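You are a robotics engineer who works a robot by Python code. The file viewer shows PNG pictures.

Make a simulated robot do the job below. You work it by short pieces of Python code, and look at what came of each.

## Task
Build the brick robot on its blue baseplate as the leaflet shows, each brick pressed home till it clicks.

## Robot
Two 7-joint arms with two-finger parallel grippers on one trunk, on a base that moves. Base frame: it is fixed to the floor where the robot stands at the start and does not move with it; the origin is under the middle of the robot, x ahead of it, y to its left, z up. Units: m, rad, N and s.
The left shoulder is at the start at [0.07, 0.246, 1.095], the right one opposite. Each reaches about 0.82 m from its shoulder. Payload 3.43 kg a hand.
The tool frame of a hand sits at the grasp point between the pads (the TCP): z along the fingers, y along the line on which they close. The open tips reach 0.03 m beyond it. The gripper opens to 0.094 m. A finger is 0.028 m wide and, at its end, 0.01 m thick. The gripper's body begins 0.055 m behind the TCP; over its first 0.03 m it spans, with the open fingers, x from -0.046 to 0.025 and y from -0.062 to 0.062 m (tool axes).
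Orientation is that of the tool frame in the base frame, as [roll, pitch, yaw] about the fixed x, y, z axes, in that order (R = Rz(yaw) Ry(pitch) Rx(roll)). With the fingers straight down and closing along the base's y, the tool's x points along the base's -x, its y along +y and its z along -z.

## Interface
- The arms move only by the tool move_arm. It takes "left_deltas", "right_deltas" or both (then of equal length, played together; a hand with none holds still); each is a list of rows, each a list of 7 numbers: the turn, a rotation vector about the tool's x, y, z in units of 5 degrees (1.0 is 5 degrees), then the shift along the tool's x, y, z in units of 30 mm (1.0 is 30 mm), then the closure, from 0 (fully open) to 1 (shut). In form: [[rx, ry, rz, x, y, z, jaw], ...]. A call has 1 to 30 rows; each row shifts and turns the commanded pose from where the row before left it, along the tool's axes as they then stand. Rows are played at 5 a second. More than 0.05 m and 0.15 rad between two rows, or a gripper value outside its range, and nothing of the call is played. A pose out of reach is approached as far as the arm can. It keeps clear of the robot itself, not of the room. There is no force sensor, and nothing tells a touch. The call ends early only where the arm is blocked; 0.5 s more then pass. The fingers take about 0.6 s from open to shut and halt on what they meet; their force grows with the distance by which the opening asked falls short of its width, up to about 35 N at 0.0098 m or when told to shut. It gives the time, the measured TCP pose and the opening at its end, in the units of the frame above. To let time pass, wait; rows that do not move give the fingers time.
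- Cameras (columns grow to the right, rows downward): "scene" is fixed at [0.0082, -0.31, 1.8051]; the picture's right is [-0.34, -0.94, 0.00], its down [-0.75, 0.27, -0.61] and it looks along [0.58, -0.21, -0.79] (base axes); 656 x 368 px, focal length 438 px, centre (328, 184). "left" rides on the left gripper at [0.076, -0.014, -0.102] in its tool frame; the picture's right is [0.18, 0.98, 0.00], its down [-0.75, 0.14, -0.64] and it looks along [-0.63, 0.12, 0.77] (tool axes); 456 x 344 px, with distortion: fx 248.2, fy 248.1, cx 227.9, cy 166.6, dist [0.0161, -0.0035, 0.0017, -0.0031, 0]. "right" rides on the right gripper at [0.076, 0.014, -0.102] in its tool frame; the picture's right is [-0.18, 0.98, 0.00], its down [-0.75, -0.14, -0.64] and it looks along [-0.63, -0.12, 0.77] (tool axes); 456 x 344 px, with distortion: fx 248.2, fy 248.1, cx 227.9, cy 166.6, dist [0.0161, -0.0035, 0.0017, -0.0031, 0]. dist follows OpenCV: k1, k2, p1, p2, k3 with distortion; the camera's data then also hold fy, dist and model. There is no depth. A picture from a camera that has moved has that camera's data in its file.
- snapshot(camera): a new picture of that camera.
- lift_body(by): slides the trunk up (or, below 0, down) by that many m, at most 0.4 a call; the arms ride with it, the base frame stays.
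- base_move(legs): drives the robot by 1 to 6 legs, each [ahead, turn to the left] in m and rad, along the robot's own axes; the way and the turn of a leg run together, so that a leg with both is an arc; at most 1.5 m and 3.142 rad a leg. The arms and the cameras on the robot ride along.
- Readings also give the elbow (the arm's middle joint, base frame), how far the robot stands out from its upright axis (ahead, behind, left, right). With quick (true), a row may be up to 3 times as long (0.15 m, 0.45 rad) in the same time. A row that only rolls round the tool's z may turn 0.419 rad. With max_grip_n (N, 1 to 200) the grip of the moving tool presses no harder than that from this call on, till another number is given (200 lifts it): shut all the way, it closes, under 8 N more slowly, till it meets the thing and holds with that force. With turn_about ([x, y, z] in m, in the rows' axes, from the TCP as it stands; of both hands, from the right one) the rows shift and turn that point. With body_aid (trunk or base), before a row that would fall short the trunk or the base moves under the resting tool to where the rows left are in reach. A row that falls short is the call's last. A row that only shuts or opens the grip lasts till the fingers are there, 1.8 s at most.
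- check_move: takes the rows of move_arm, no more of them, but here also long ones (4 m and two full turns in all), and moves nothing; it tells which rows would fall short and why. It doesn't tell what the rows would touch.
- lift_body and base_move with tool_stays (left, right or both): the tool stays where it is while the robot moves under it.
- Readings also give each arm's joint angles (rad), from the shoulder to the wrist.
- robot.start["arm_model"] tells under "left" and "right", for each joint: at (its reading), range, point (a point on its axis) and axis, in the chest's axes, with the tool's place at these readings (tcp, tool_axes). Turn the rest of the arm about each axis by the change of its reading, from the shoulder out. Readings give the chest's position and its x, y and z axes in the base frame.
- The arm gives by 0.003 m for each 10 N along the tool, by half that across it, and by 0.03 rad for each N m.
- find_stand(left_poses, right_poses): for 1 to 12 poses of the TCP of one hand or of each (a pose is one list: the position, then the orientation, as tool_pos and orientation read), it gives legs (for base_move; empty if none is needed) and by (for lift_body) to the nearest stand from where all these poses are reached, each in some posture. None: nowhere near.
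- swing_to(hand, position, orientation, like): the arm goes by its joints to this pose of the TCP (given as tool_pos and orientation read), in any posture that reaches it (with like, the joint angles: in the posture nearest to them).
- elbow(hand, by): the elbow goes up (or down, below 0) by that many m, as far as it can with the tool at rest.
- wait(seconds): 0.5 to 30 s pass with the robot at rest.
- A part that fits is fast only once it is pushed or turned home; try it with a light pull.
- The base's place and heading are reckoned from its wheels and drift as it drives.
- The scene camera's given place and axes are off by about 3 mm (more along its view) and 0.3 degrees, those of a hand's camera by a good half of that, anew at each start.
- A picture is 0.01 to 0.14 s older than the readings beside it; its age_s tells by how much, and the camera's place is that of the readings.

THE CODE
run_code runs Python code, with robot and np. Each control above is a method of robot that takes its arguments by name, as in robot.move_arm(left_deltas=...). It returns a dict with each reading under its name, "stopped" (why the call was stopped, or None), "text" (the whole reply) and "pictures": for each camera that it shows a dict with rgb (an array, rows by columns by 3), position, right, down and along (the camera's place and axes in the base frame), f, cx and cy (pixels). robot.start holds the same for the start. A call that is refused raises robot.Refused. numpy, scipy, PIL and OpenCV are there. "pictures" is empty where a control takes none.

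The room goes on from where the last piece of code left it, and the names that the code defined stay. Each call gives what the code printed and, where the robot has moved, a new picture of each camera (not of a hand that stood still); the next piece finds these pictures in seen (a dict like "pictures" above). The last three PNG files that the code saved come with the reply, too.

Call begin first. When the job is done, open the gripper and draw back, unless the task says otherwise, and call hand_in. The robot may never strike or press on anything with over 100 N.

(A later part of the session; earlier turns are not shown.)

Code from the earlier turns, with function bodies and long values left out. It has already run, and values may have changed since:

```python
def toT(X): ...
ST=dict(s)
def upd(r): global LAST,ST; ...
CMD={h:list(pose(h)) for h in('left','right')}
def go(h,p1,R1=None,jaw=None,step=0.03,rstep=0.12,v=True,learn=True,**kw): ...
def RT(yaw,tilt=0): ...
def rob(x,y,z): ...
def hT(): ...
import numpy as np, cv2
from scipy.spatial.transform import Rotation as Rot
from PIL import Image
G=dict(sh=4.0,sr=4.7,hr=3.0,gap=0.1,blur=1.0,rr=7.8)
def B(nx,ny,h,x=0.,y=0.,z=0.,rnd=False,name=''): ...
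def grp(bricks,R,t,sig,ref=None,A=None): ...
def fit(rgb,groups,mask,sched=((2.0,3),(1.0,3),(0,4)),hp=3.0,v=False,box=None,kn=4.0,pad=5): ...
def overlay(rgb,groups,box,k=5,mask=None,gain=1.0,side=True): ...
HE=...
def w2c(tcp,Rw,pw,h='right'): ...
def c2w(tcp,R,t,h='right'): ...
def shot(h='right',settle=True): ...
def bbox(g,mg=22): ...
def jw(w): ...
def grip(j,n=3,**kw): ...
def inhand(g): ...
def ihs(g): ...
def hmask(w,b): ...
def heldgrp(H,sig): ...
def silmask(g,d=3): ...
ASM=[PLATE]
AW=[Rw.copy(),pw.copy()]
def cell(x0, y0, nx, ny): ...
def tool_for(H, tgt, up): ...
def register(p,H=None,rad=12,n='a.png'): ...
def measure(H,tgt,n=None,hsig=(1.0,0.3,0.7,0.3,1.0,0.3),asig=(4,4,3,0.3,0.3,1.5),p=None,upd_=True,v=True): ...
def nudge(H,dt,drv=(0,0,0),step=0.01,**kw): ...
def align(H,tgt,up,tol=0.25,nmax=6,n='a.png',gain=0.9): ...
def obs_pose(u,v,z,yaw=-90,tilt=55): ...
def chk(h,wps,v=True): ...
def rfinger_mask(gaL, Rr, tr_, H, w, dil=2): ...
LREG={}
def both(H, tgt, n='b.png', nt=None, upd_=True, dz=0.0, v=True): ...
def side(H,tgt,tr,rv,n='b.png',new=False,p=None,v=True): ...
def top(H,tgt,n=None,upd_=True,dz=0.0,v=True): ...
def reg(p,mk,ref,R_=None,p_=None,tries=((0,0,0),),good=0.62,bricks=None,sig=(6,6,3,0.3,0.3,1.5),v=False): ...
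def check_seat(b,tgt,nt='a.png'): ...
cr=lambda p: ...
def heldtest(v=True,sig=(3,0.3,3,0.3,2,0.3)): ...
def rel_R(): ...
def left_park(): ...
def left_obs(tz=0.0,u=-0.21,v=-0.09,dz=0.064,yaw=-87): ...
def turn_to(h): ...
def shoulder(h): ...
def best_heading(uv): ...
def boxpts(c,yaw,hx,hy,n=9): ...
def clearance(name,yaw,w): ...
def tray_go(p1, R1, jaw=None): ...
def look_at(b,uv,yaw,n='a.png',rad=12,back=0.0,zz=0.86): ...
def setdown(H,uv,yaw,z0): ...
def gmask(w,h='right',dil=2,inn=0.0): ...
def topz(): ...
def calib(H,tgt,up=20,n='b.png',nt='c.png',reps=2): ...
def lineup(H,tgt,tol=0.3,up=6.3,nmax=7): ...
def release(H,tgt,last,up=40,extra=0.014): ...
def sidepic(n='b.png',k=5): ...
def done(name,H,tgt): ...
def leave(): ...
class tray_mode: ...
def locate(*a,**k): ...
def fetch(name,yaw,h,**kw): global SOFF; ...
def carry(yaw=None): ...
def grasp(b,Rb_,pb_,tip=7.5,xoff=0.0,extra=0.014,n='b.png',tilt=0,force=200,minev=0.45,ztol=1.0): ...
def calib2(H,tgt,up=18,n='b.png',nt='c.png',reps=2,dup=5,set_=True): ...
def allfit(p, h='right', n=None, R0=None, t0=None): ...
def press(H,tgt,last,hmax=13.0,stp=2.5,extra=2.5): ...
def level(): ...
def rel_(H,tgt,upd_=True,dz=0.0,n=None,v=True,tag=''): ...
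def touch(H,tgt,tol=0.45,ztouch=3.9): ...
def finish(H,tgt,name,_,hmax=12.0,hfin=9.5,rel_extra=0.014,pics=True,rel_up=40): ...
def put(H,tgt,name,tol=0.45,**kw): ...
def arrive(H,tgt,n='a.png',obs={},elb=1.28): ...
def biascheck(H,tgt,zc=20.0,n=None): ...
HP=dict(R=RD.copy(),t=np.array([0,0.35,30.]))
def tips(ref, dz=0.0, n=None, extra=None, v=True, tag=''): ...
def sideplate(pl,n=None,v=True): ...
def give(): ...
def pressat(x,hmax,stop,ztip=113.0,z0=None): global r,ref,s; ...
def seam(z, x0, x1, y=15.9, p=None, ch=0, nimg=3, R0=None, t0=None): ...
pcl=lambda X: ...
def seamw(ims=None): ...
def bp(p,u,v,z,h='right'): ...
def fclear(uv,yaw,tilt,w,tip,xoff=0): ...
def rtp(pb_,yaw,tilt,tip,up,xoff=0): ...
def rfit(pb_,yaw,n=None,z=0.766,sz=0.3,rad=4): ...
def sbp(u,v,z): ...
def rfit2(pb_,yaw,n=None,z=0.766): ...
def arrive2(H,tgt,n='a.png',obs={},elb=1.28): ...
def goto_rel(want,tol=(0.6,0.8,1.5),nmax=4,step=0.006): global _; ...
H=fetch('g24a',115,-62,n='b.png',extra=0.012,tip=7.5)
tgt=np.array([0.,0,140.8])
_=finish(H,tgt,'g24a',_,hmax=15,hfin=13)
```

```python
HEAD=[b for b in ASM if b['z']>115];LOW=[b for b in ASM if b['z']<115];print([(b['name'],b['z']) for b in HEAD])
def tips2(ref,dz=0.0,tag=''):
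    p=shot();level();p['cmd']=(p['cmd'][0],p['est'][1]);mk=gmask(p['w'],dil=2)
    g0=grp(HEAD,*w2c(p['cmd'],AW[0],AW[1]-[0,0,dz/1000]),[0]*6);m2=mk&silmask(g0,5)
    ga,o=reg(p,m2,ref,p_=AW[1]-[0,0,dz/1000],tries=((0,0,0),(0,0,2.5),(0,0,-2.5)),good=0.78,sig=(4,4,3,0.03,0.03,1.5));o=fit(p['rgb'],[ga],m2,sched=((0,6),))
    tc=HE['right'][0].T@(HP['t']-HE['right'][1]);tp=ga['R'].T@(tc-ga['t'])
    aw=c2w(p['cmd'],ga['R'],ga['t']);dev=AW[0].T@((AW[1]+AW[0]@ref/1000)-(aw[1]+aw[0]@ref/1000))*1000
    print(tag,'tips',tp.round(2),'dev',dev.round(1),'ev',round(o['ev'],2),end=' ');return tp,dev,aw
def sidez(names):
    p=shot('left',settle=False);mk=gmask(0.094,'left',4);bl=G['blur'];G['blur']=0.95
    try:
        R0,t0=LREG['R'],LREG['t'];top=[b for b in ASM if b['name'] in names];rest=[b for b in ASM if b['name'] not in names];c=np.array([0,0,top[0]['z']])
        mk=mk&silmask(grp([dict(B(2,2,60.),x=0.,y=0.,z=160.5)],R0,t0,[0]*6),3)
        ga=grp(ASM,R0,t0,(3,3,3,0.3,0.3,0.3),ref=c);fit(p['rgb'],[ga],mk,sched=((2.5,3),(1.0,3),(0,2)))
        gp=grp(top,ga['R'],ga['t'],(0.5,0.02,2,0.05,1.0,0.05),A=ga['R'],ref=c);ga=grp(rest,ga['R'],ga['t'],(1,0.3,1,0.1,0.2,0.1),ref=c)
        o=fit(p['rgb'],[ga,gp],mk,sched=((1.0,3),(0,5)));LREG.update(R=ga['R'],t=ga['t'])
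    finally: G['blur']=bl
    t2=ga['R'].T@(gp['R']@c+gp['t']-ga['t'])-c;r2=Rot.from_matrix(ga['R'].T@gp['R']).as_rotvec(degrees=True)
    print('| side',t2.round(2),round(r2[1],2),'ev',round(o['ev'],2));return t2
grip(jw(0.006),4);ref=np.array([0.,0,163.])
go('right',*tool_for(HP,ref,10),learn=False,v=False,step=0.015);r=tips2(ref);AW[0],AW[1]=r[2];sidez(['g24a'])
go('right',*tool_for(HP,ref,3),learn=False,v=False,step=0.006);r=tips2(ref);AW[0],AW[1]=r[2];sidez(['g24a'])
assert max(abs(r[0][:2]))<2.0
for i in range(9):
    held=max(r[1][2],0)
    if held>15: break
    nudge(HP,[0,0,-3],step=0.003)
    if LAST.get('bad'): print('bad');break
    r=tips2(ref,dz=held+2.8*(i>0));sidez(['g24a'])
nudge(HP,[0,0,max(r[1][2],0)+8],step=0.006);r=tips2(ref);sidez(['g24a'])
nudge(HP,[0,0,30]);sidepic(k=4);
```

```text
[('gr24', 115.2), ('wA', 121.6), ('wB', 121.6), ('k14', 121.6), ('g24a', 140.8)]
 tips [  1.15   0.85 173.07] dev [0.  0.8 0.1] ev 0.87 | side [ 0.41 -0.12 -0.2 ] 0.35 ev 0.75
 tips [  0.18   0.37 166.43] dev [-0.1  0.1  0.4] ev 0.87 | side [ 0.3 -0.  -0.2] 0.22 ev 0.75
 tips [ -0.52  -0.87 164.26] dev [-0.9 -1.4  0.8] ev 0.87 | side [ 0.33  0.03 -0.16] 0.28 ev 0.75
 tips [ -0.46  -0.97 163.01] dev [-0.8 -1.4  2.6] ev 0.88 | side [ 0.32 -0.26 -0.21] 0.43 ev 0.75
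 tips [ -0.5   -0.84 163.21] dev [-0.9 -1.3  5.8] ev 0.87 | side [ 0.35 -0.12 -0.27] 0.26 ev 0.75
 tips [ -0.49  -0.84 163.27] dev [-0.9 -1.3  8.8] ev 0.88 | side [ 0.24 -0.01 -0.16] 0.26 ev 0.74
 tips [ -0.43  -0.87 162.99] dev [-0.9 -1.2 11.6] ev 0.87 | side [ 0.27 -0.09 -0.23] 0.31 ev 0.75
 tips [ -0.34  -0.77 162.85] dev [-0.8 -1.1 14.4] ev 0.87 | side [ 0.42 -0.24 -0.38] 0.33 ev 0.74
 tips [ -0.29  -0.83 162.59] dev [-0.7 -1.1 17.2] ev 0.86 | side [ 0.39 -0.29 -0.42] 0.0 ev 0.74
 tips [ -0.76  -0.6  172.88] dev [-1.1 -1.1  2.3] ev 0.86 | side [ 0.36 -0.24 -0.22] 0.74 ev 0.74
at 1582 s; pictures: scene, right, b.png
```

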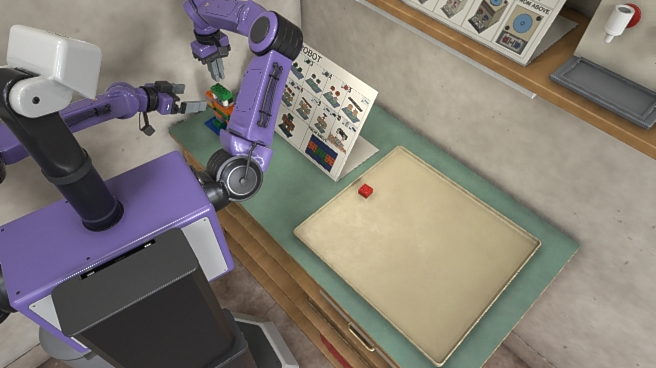

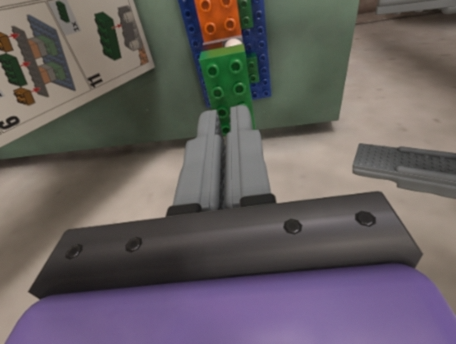

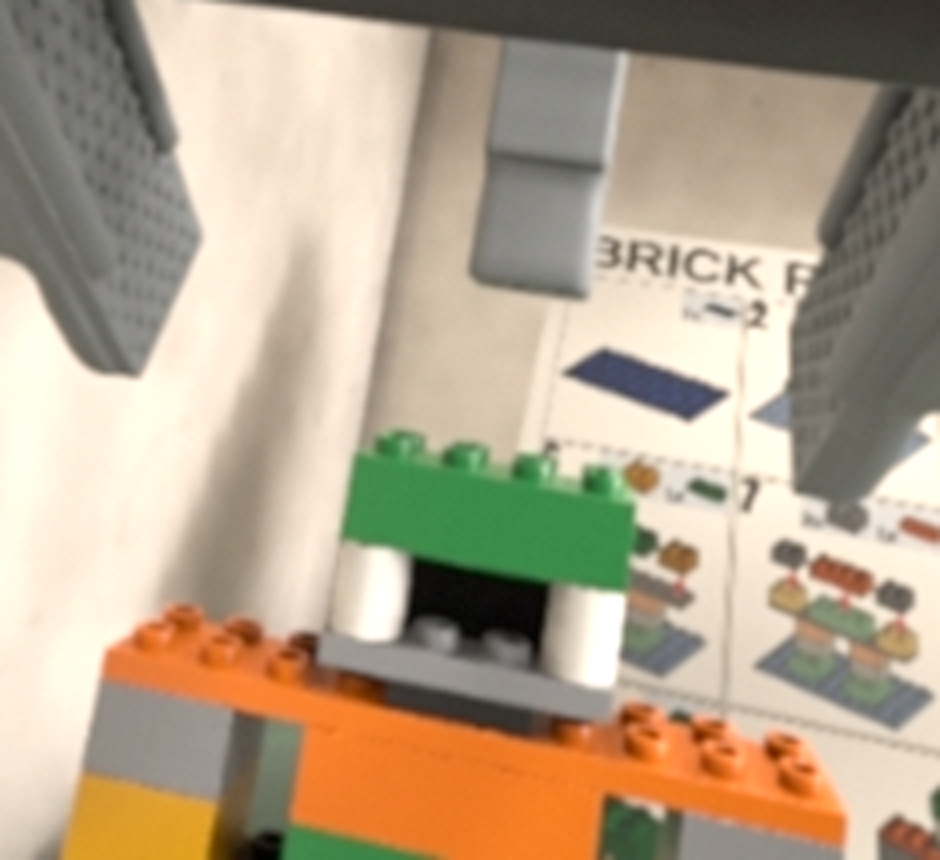

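```python
p0,R0=CMD['right'];go('right',np.r_[p0[:2],1.03],jaw=0.0,v=False,learn=False)
go('right',rob(0.33,-0.36,1.05),RT(hT()+9))
def inspect_at(z,n,u=-0.2,v=-0.09):
    a=toT(AW[1]);w3=obs_pose(u+a[0]+0.176,v+a[1]-0.1505,AW[1][2]+z,-87,60)
    assert chk('left',[w3],v=False);go('left',*w3,step=0.02,v=False);p=shot('left');print('left TCP',toT(ST['left_tool_pos']).round(3))
    R0,t0=w2c(p['est'],*AW,h='left');mk=gmask(0.094,'left',4);best=[];bl=G['blur'];G['blur']=0.95
    try:
        box=bbox(grp(ASM,R0,t0,[0]*6),15)
        for dx in (-3,0,3):
            for dz in (-3,0,3):
                g=grp(ASM,R0,t0+R0@[dx,0,dz],(5,5,5,0.5,0.5,0.5),ref=[0,0,80]);o=fit(p['rgb'],[g],mk,sched=((2.5,4),(1.0,3),(0,2)),box=box);best.append((o['cost'],len(best),g,o))
        g,o=min(best)[2:];print('ev',round(o['ev'],2))
    finally: G['blur']=bl
    box=bbox(g,8);k=min(5,740//(box[2]-box[0]));im=overlay(p['rgb'],[g],box,k,mk,1.2);Image.fromarray(im[::-1,::-1].copy()).save(n);return p,g
pA,gA=inspect_at(0.20,'a.png',v=-0.12)
pB,gB=inspect_at(0.115,'b.png')
```

```text
right T [-0.358  0.072  1.05 ] err [-3.9 -2.3 -1. ] [ 0.15 -0.12 -0.2 ] elbow [-0.63  0.2   1.08] q [2.85 1.68 0.84 2.29 0.62 2.81 2.47]
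left TCP [-0.173 -0.003  0.982]
ev 0.77
left TCP [-0.174  0.028  0.896]
ev 0.87
at 1588 s; pictures: scene, right, left, a.png, b.png
```

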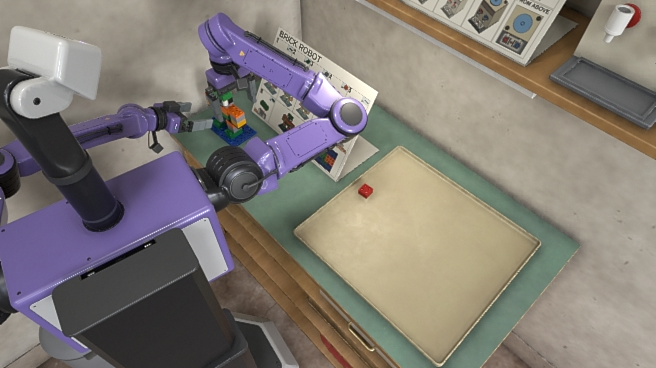

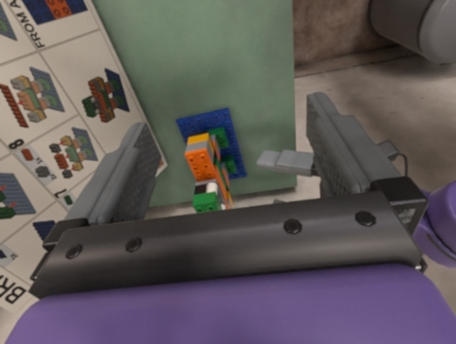

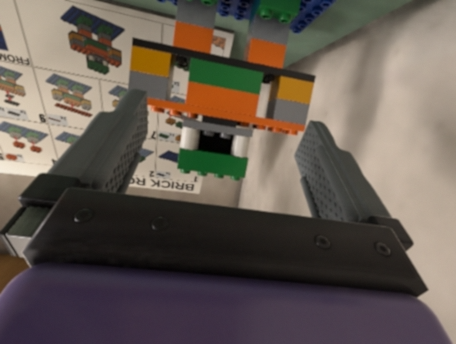

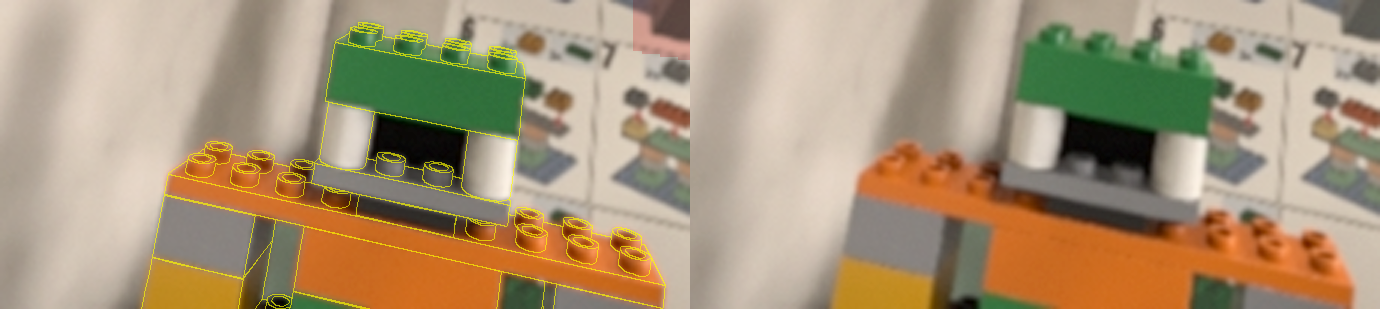

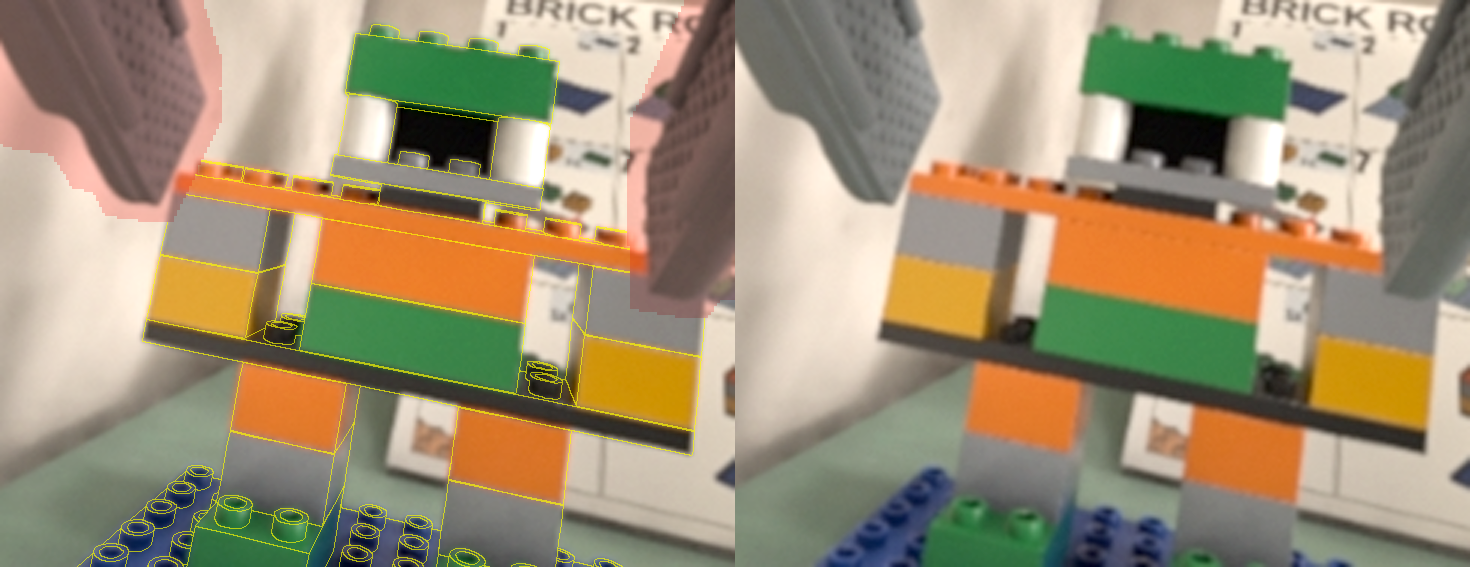

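```python
pC,gC=inspect_at(0.066,'a.png',u=-0.21,v=-0.105)
ims=[shot('left',settle=False)['rgb'].astype(float) for _ in range(4)];im=np.mean(ims,0);im=np.clip(255*(im/255*1.25)**0.85,0,255).astype(np.uint8)
Image.fromarray(cv2.resize(im[0:215,0:350],None,fx=4,fy=4,interpolation=cv2.INTER_CUBIC)[::-1,::-1].copy()).save('b.png')
# each part's height against the rest
def each(p,g):
    mk=gmask(0.094,'left',4);bl=G['blur'];G['blur']=0.95;out=[]
    try:
        for z in sorted(set(b['z'] for b in ASM))[1:]:
            lo=[b for b in ASM if b['z']<z];hi=[b for b in ASM if b['z']>=z];c=np.array([0,0,z])
            g1=grp(lo,g['R'],g['t'],(0.3,0.05,1,0.02,0.1,0.02),A=g['R'],ref=c);g2=grp(hi,g['R'],g['t'],(0.3,0.02,1,0.02,0.2,0.02),A=g['R'],ref=c)
            o=fit(p['rgb'],[g1,g2],mk,sched=((0.7,2),(0,4)));d=g1['R'].T@(g2['R']@c+g2['t']-g1['t'])-c;out.append((z,round(d[2],2)))
    finally: G['blur']=bl
    return out
print(each(pB,gB));print(each(pC,gC))
import os;print(os.listdir('.'))
```

```text
left TCP [-0.183  0.009  0.847]
ev 0.87
[(0.0, np.float64(0.11)), (19.2, np.float64(0.12)), (38.4, np.float64(0.19)), (57.599999999999994, np.float64(0.09)), (63.99999999999999, np.float64(0.02)), (83.19999999999999, np.float64(0.02)), (83.2, np.float64(-0.05)), (102.4, np.float64(-0.06)), (108.8, np.float64(-0.12)), (115.2, np.float64(-0.04)), (121.6, np.float64(0.12)), (140.8, np.float64(0.12))]
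[(0.0, np.float64(0.07)), (19.2, np.float64(0.11)), (38.4, np.float64(0.09)), (57.599999999999994, np.float64(0.04)), (63.99999999999999, np.float64(0.06)), (83.19999999999999, np.float64(-0.01)), (83.2, np.float64(0.02)), (102.4, np.float64(0.01)), (108.8, np.float64(-0.12)), (115.2, np.float64(0.02)), (121.6, np.float64(2.1)), (140.8, np.float64(0.42))]
['now.json', '.link', '.new', 'a.png', '.mark', 'c.png', '.shown', 'bv.py', 'printed.txt', 'pics', 'b.png']
at 1590 s; pictures: scene, left, a.png, b.png
```

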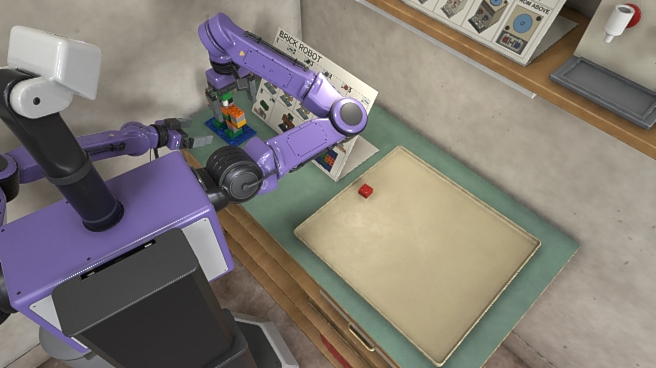

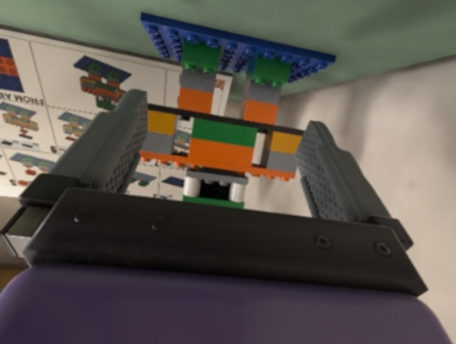

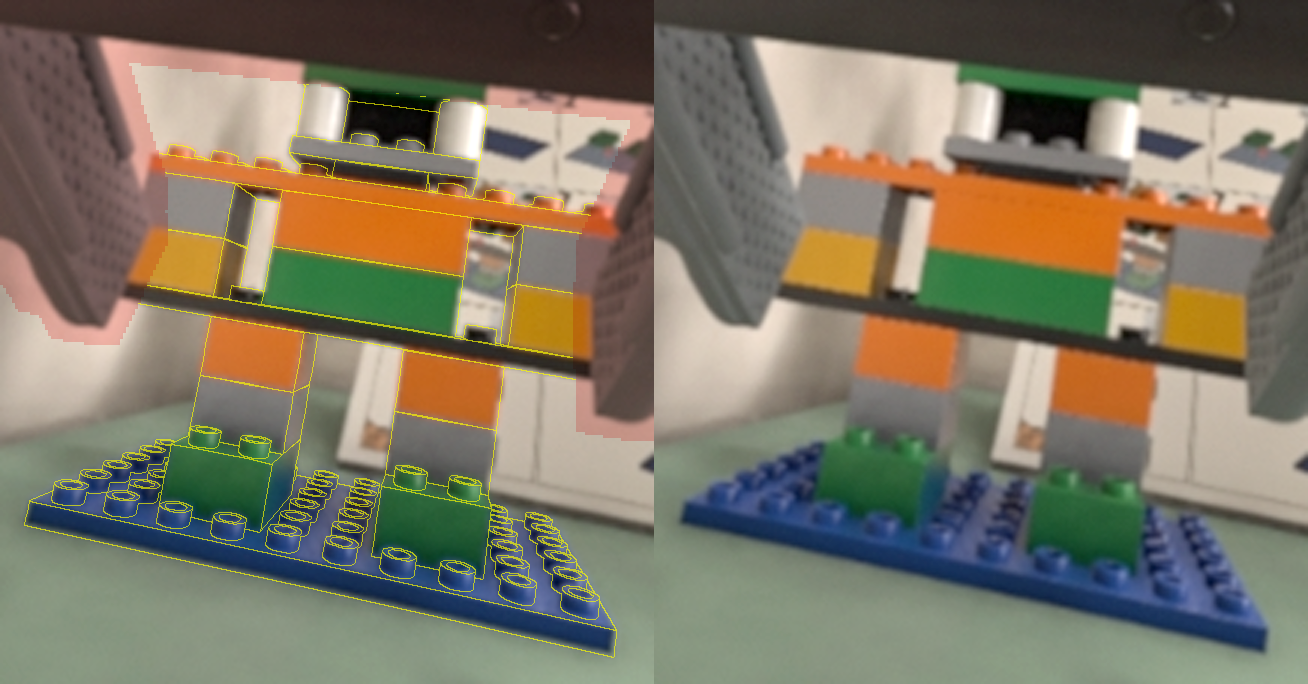

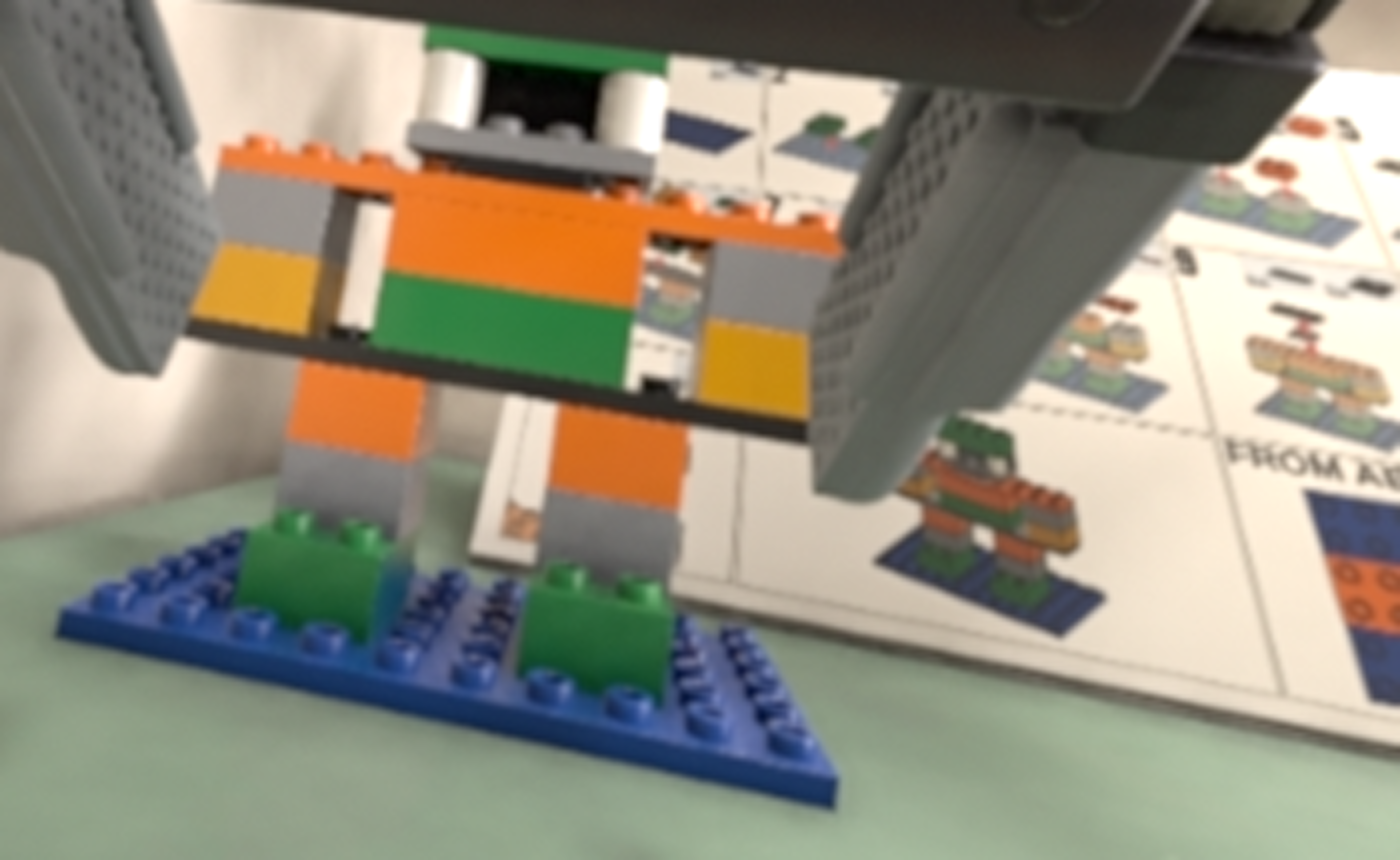

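```python
left_park();turn_to(-40);upd(robot.wait(seconds=2))
print(ST['left_grip_width'],ST['right_grip_width'],toT(ST['left_tool_pos']).round(3),toT(ST['right_tool_pos']).round(3))
ims=[shot('left',settle=False)['rgb'].astype(float) for _ in range(4)];im=np.mean(ims,0);im=np.clip(255*(im/255*1.2)**0.9,0,255).astype(np.uint8)
Image.fromarray(cv2.resize(im[0:200,150:456],None,fx=4,fy=4,interpolation=cv2.INTER_CUBIC)[::-1,::-1].copy()).save('a.png')
s_=robot.snapshot(camera='scene')['pictures']['scene']['rgb']
Image.fromarray(cv2.resize(s_[15:215,170:420],None,fx=5,fy=5,interpolation=cv2.INTER_CUBIC)).save('b.png')
```

```text
left T [-0.206 -0.236  1.   ] err [ 1.  -0.  -1.2] [ 0.   -0.11 -0.32] elbow [-0.27 -0.72  1.16] q [ 1.92  0.81  1.22  2.17 -1.1  -0.38 -0.17]
base [-0.618 -0.343] hd -39.2
0.0941 0.0941 [-0.311 -0.045  0.998] [-0.598  0.143  1.049]
at 1597 s; pictures: scene, right, left, a.png, b.png
```

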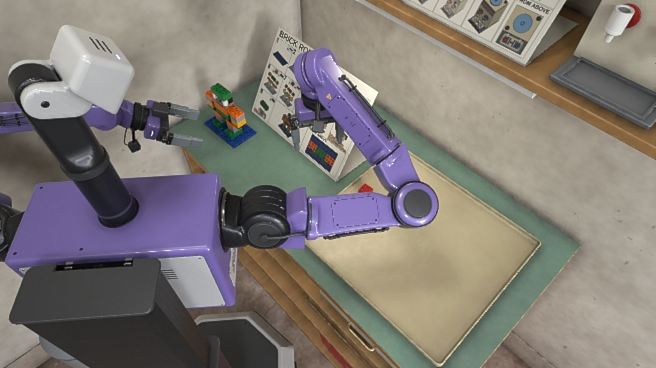

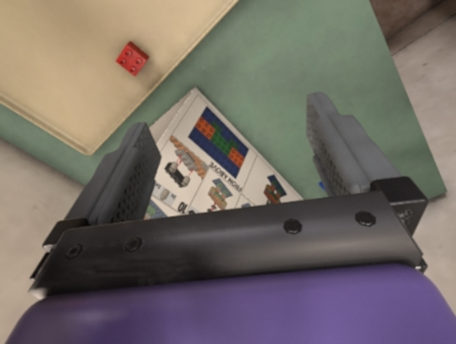

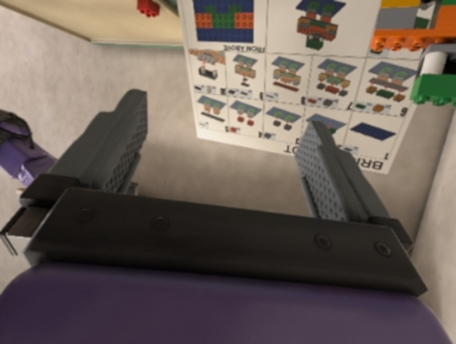

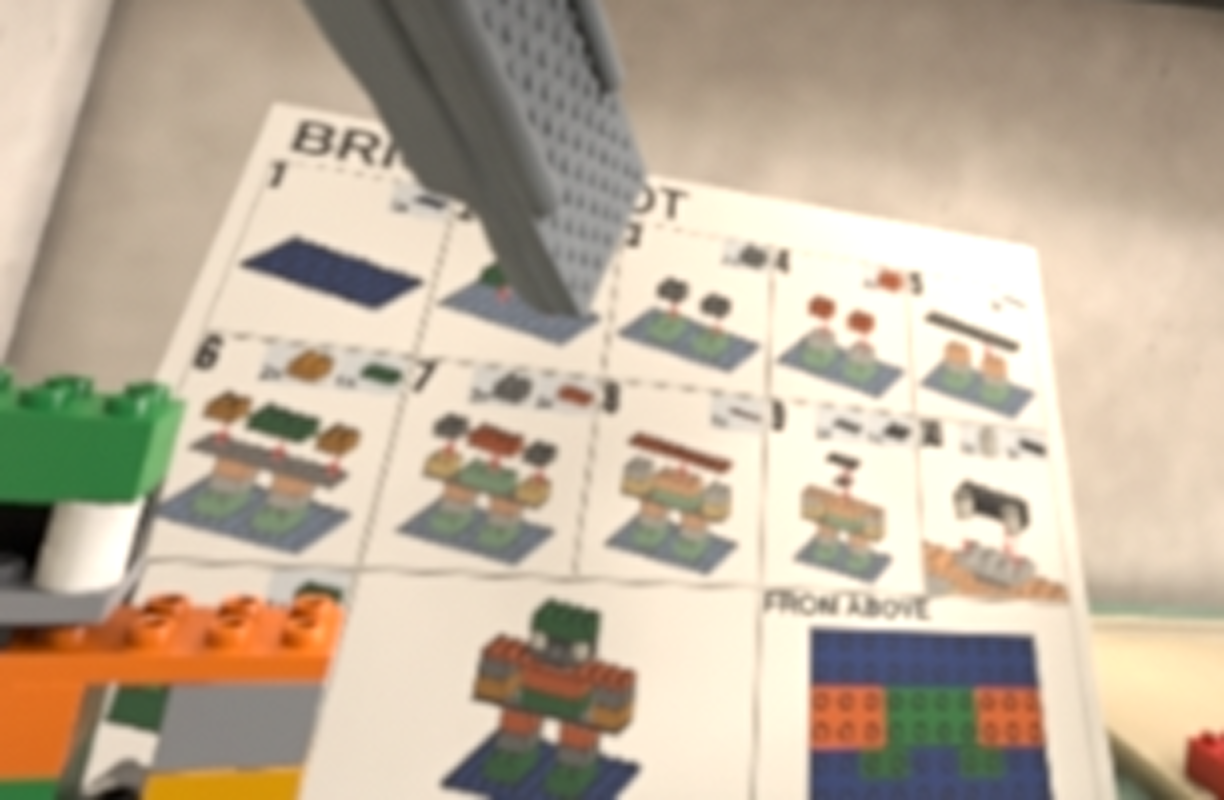

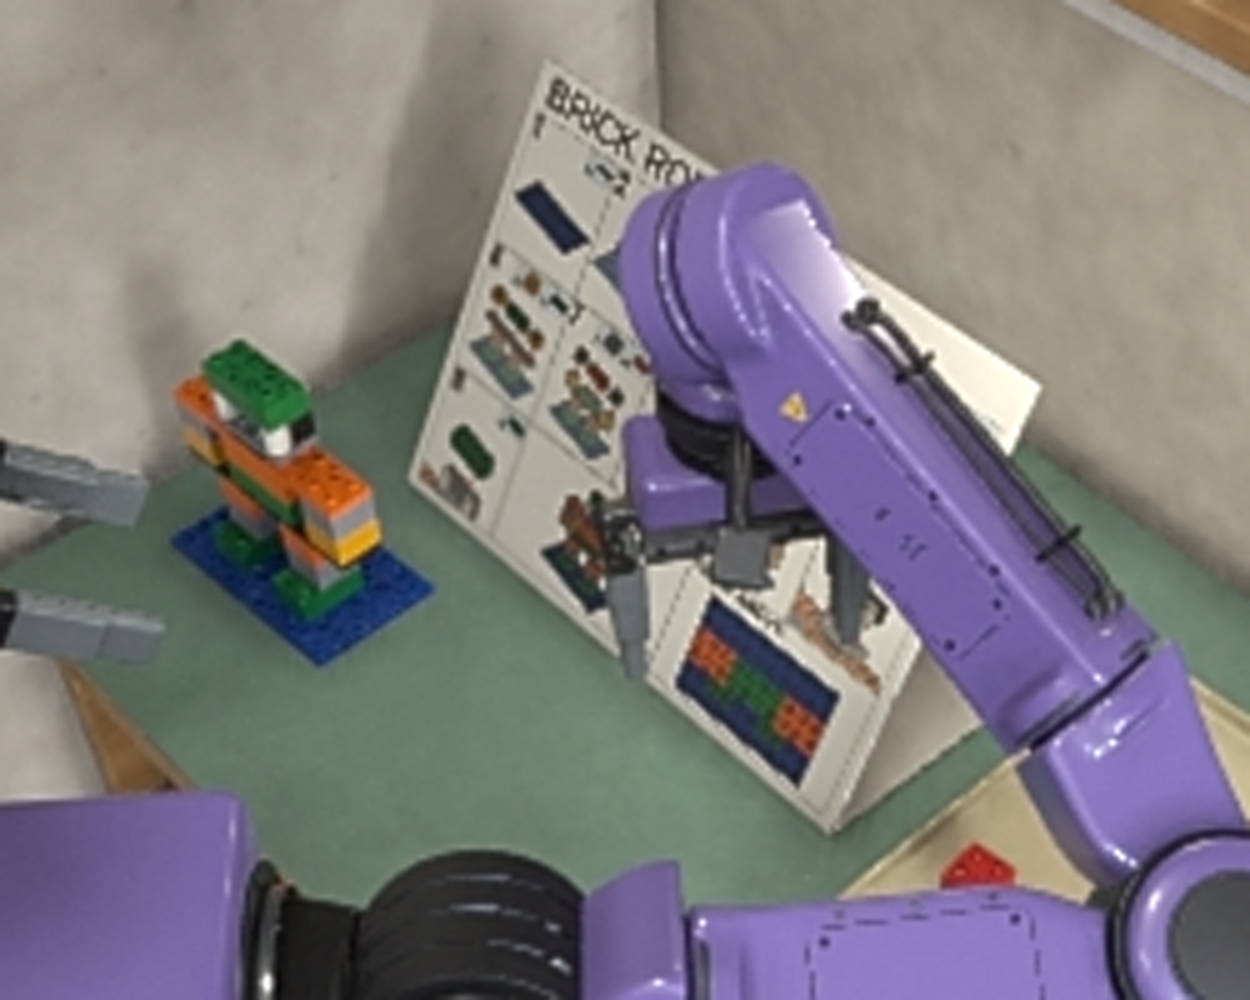

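Request:
hand_in()

```text
Handed in.
```

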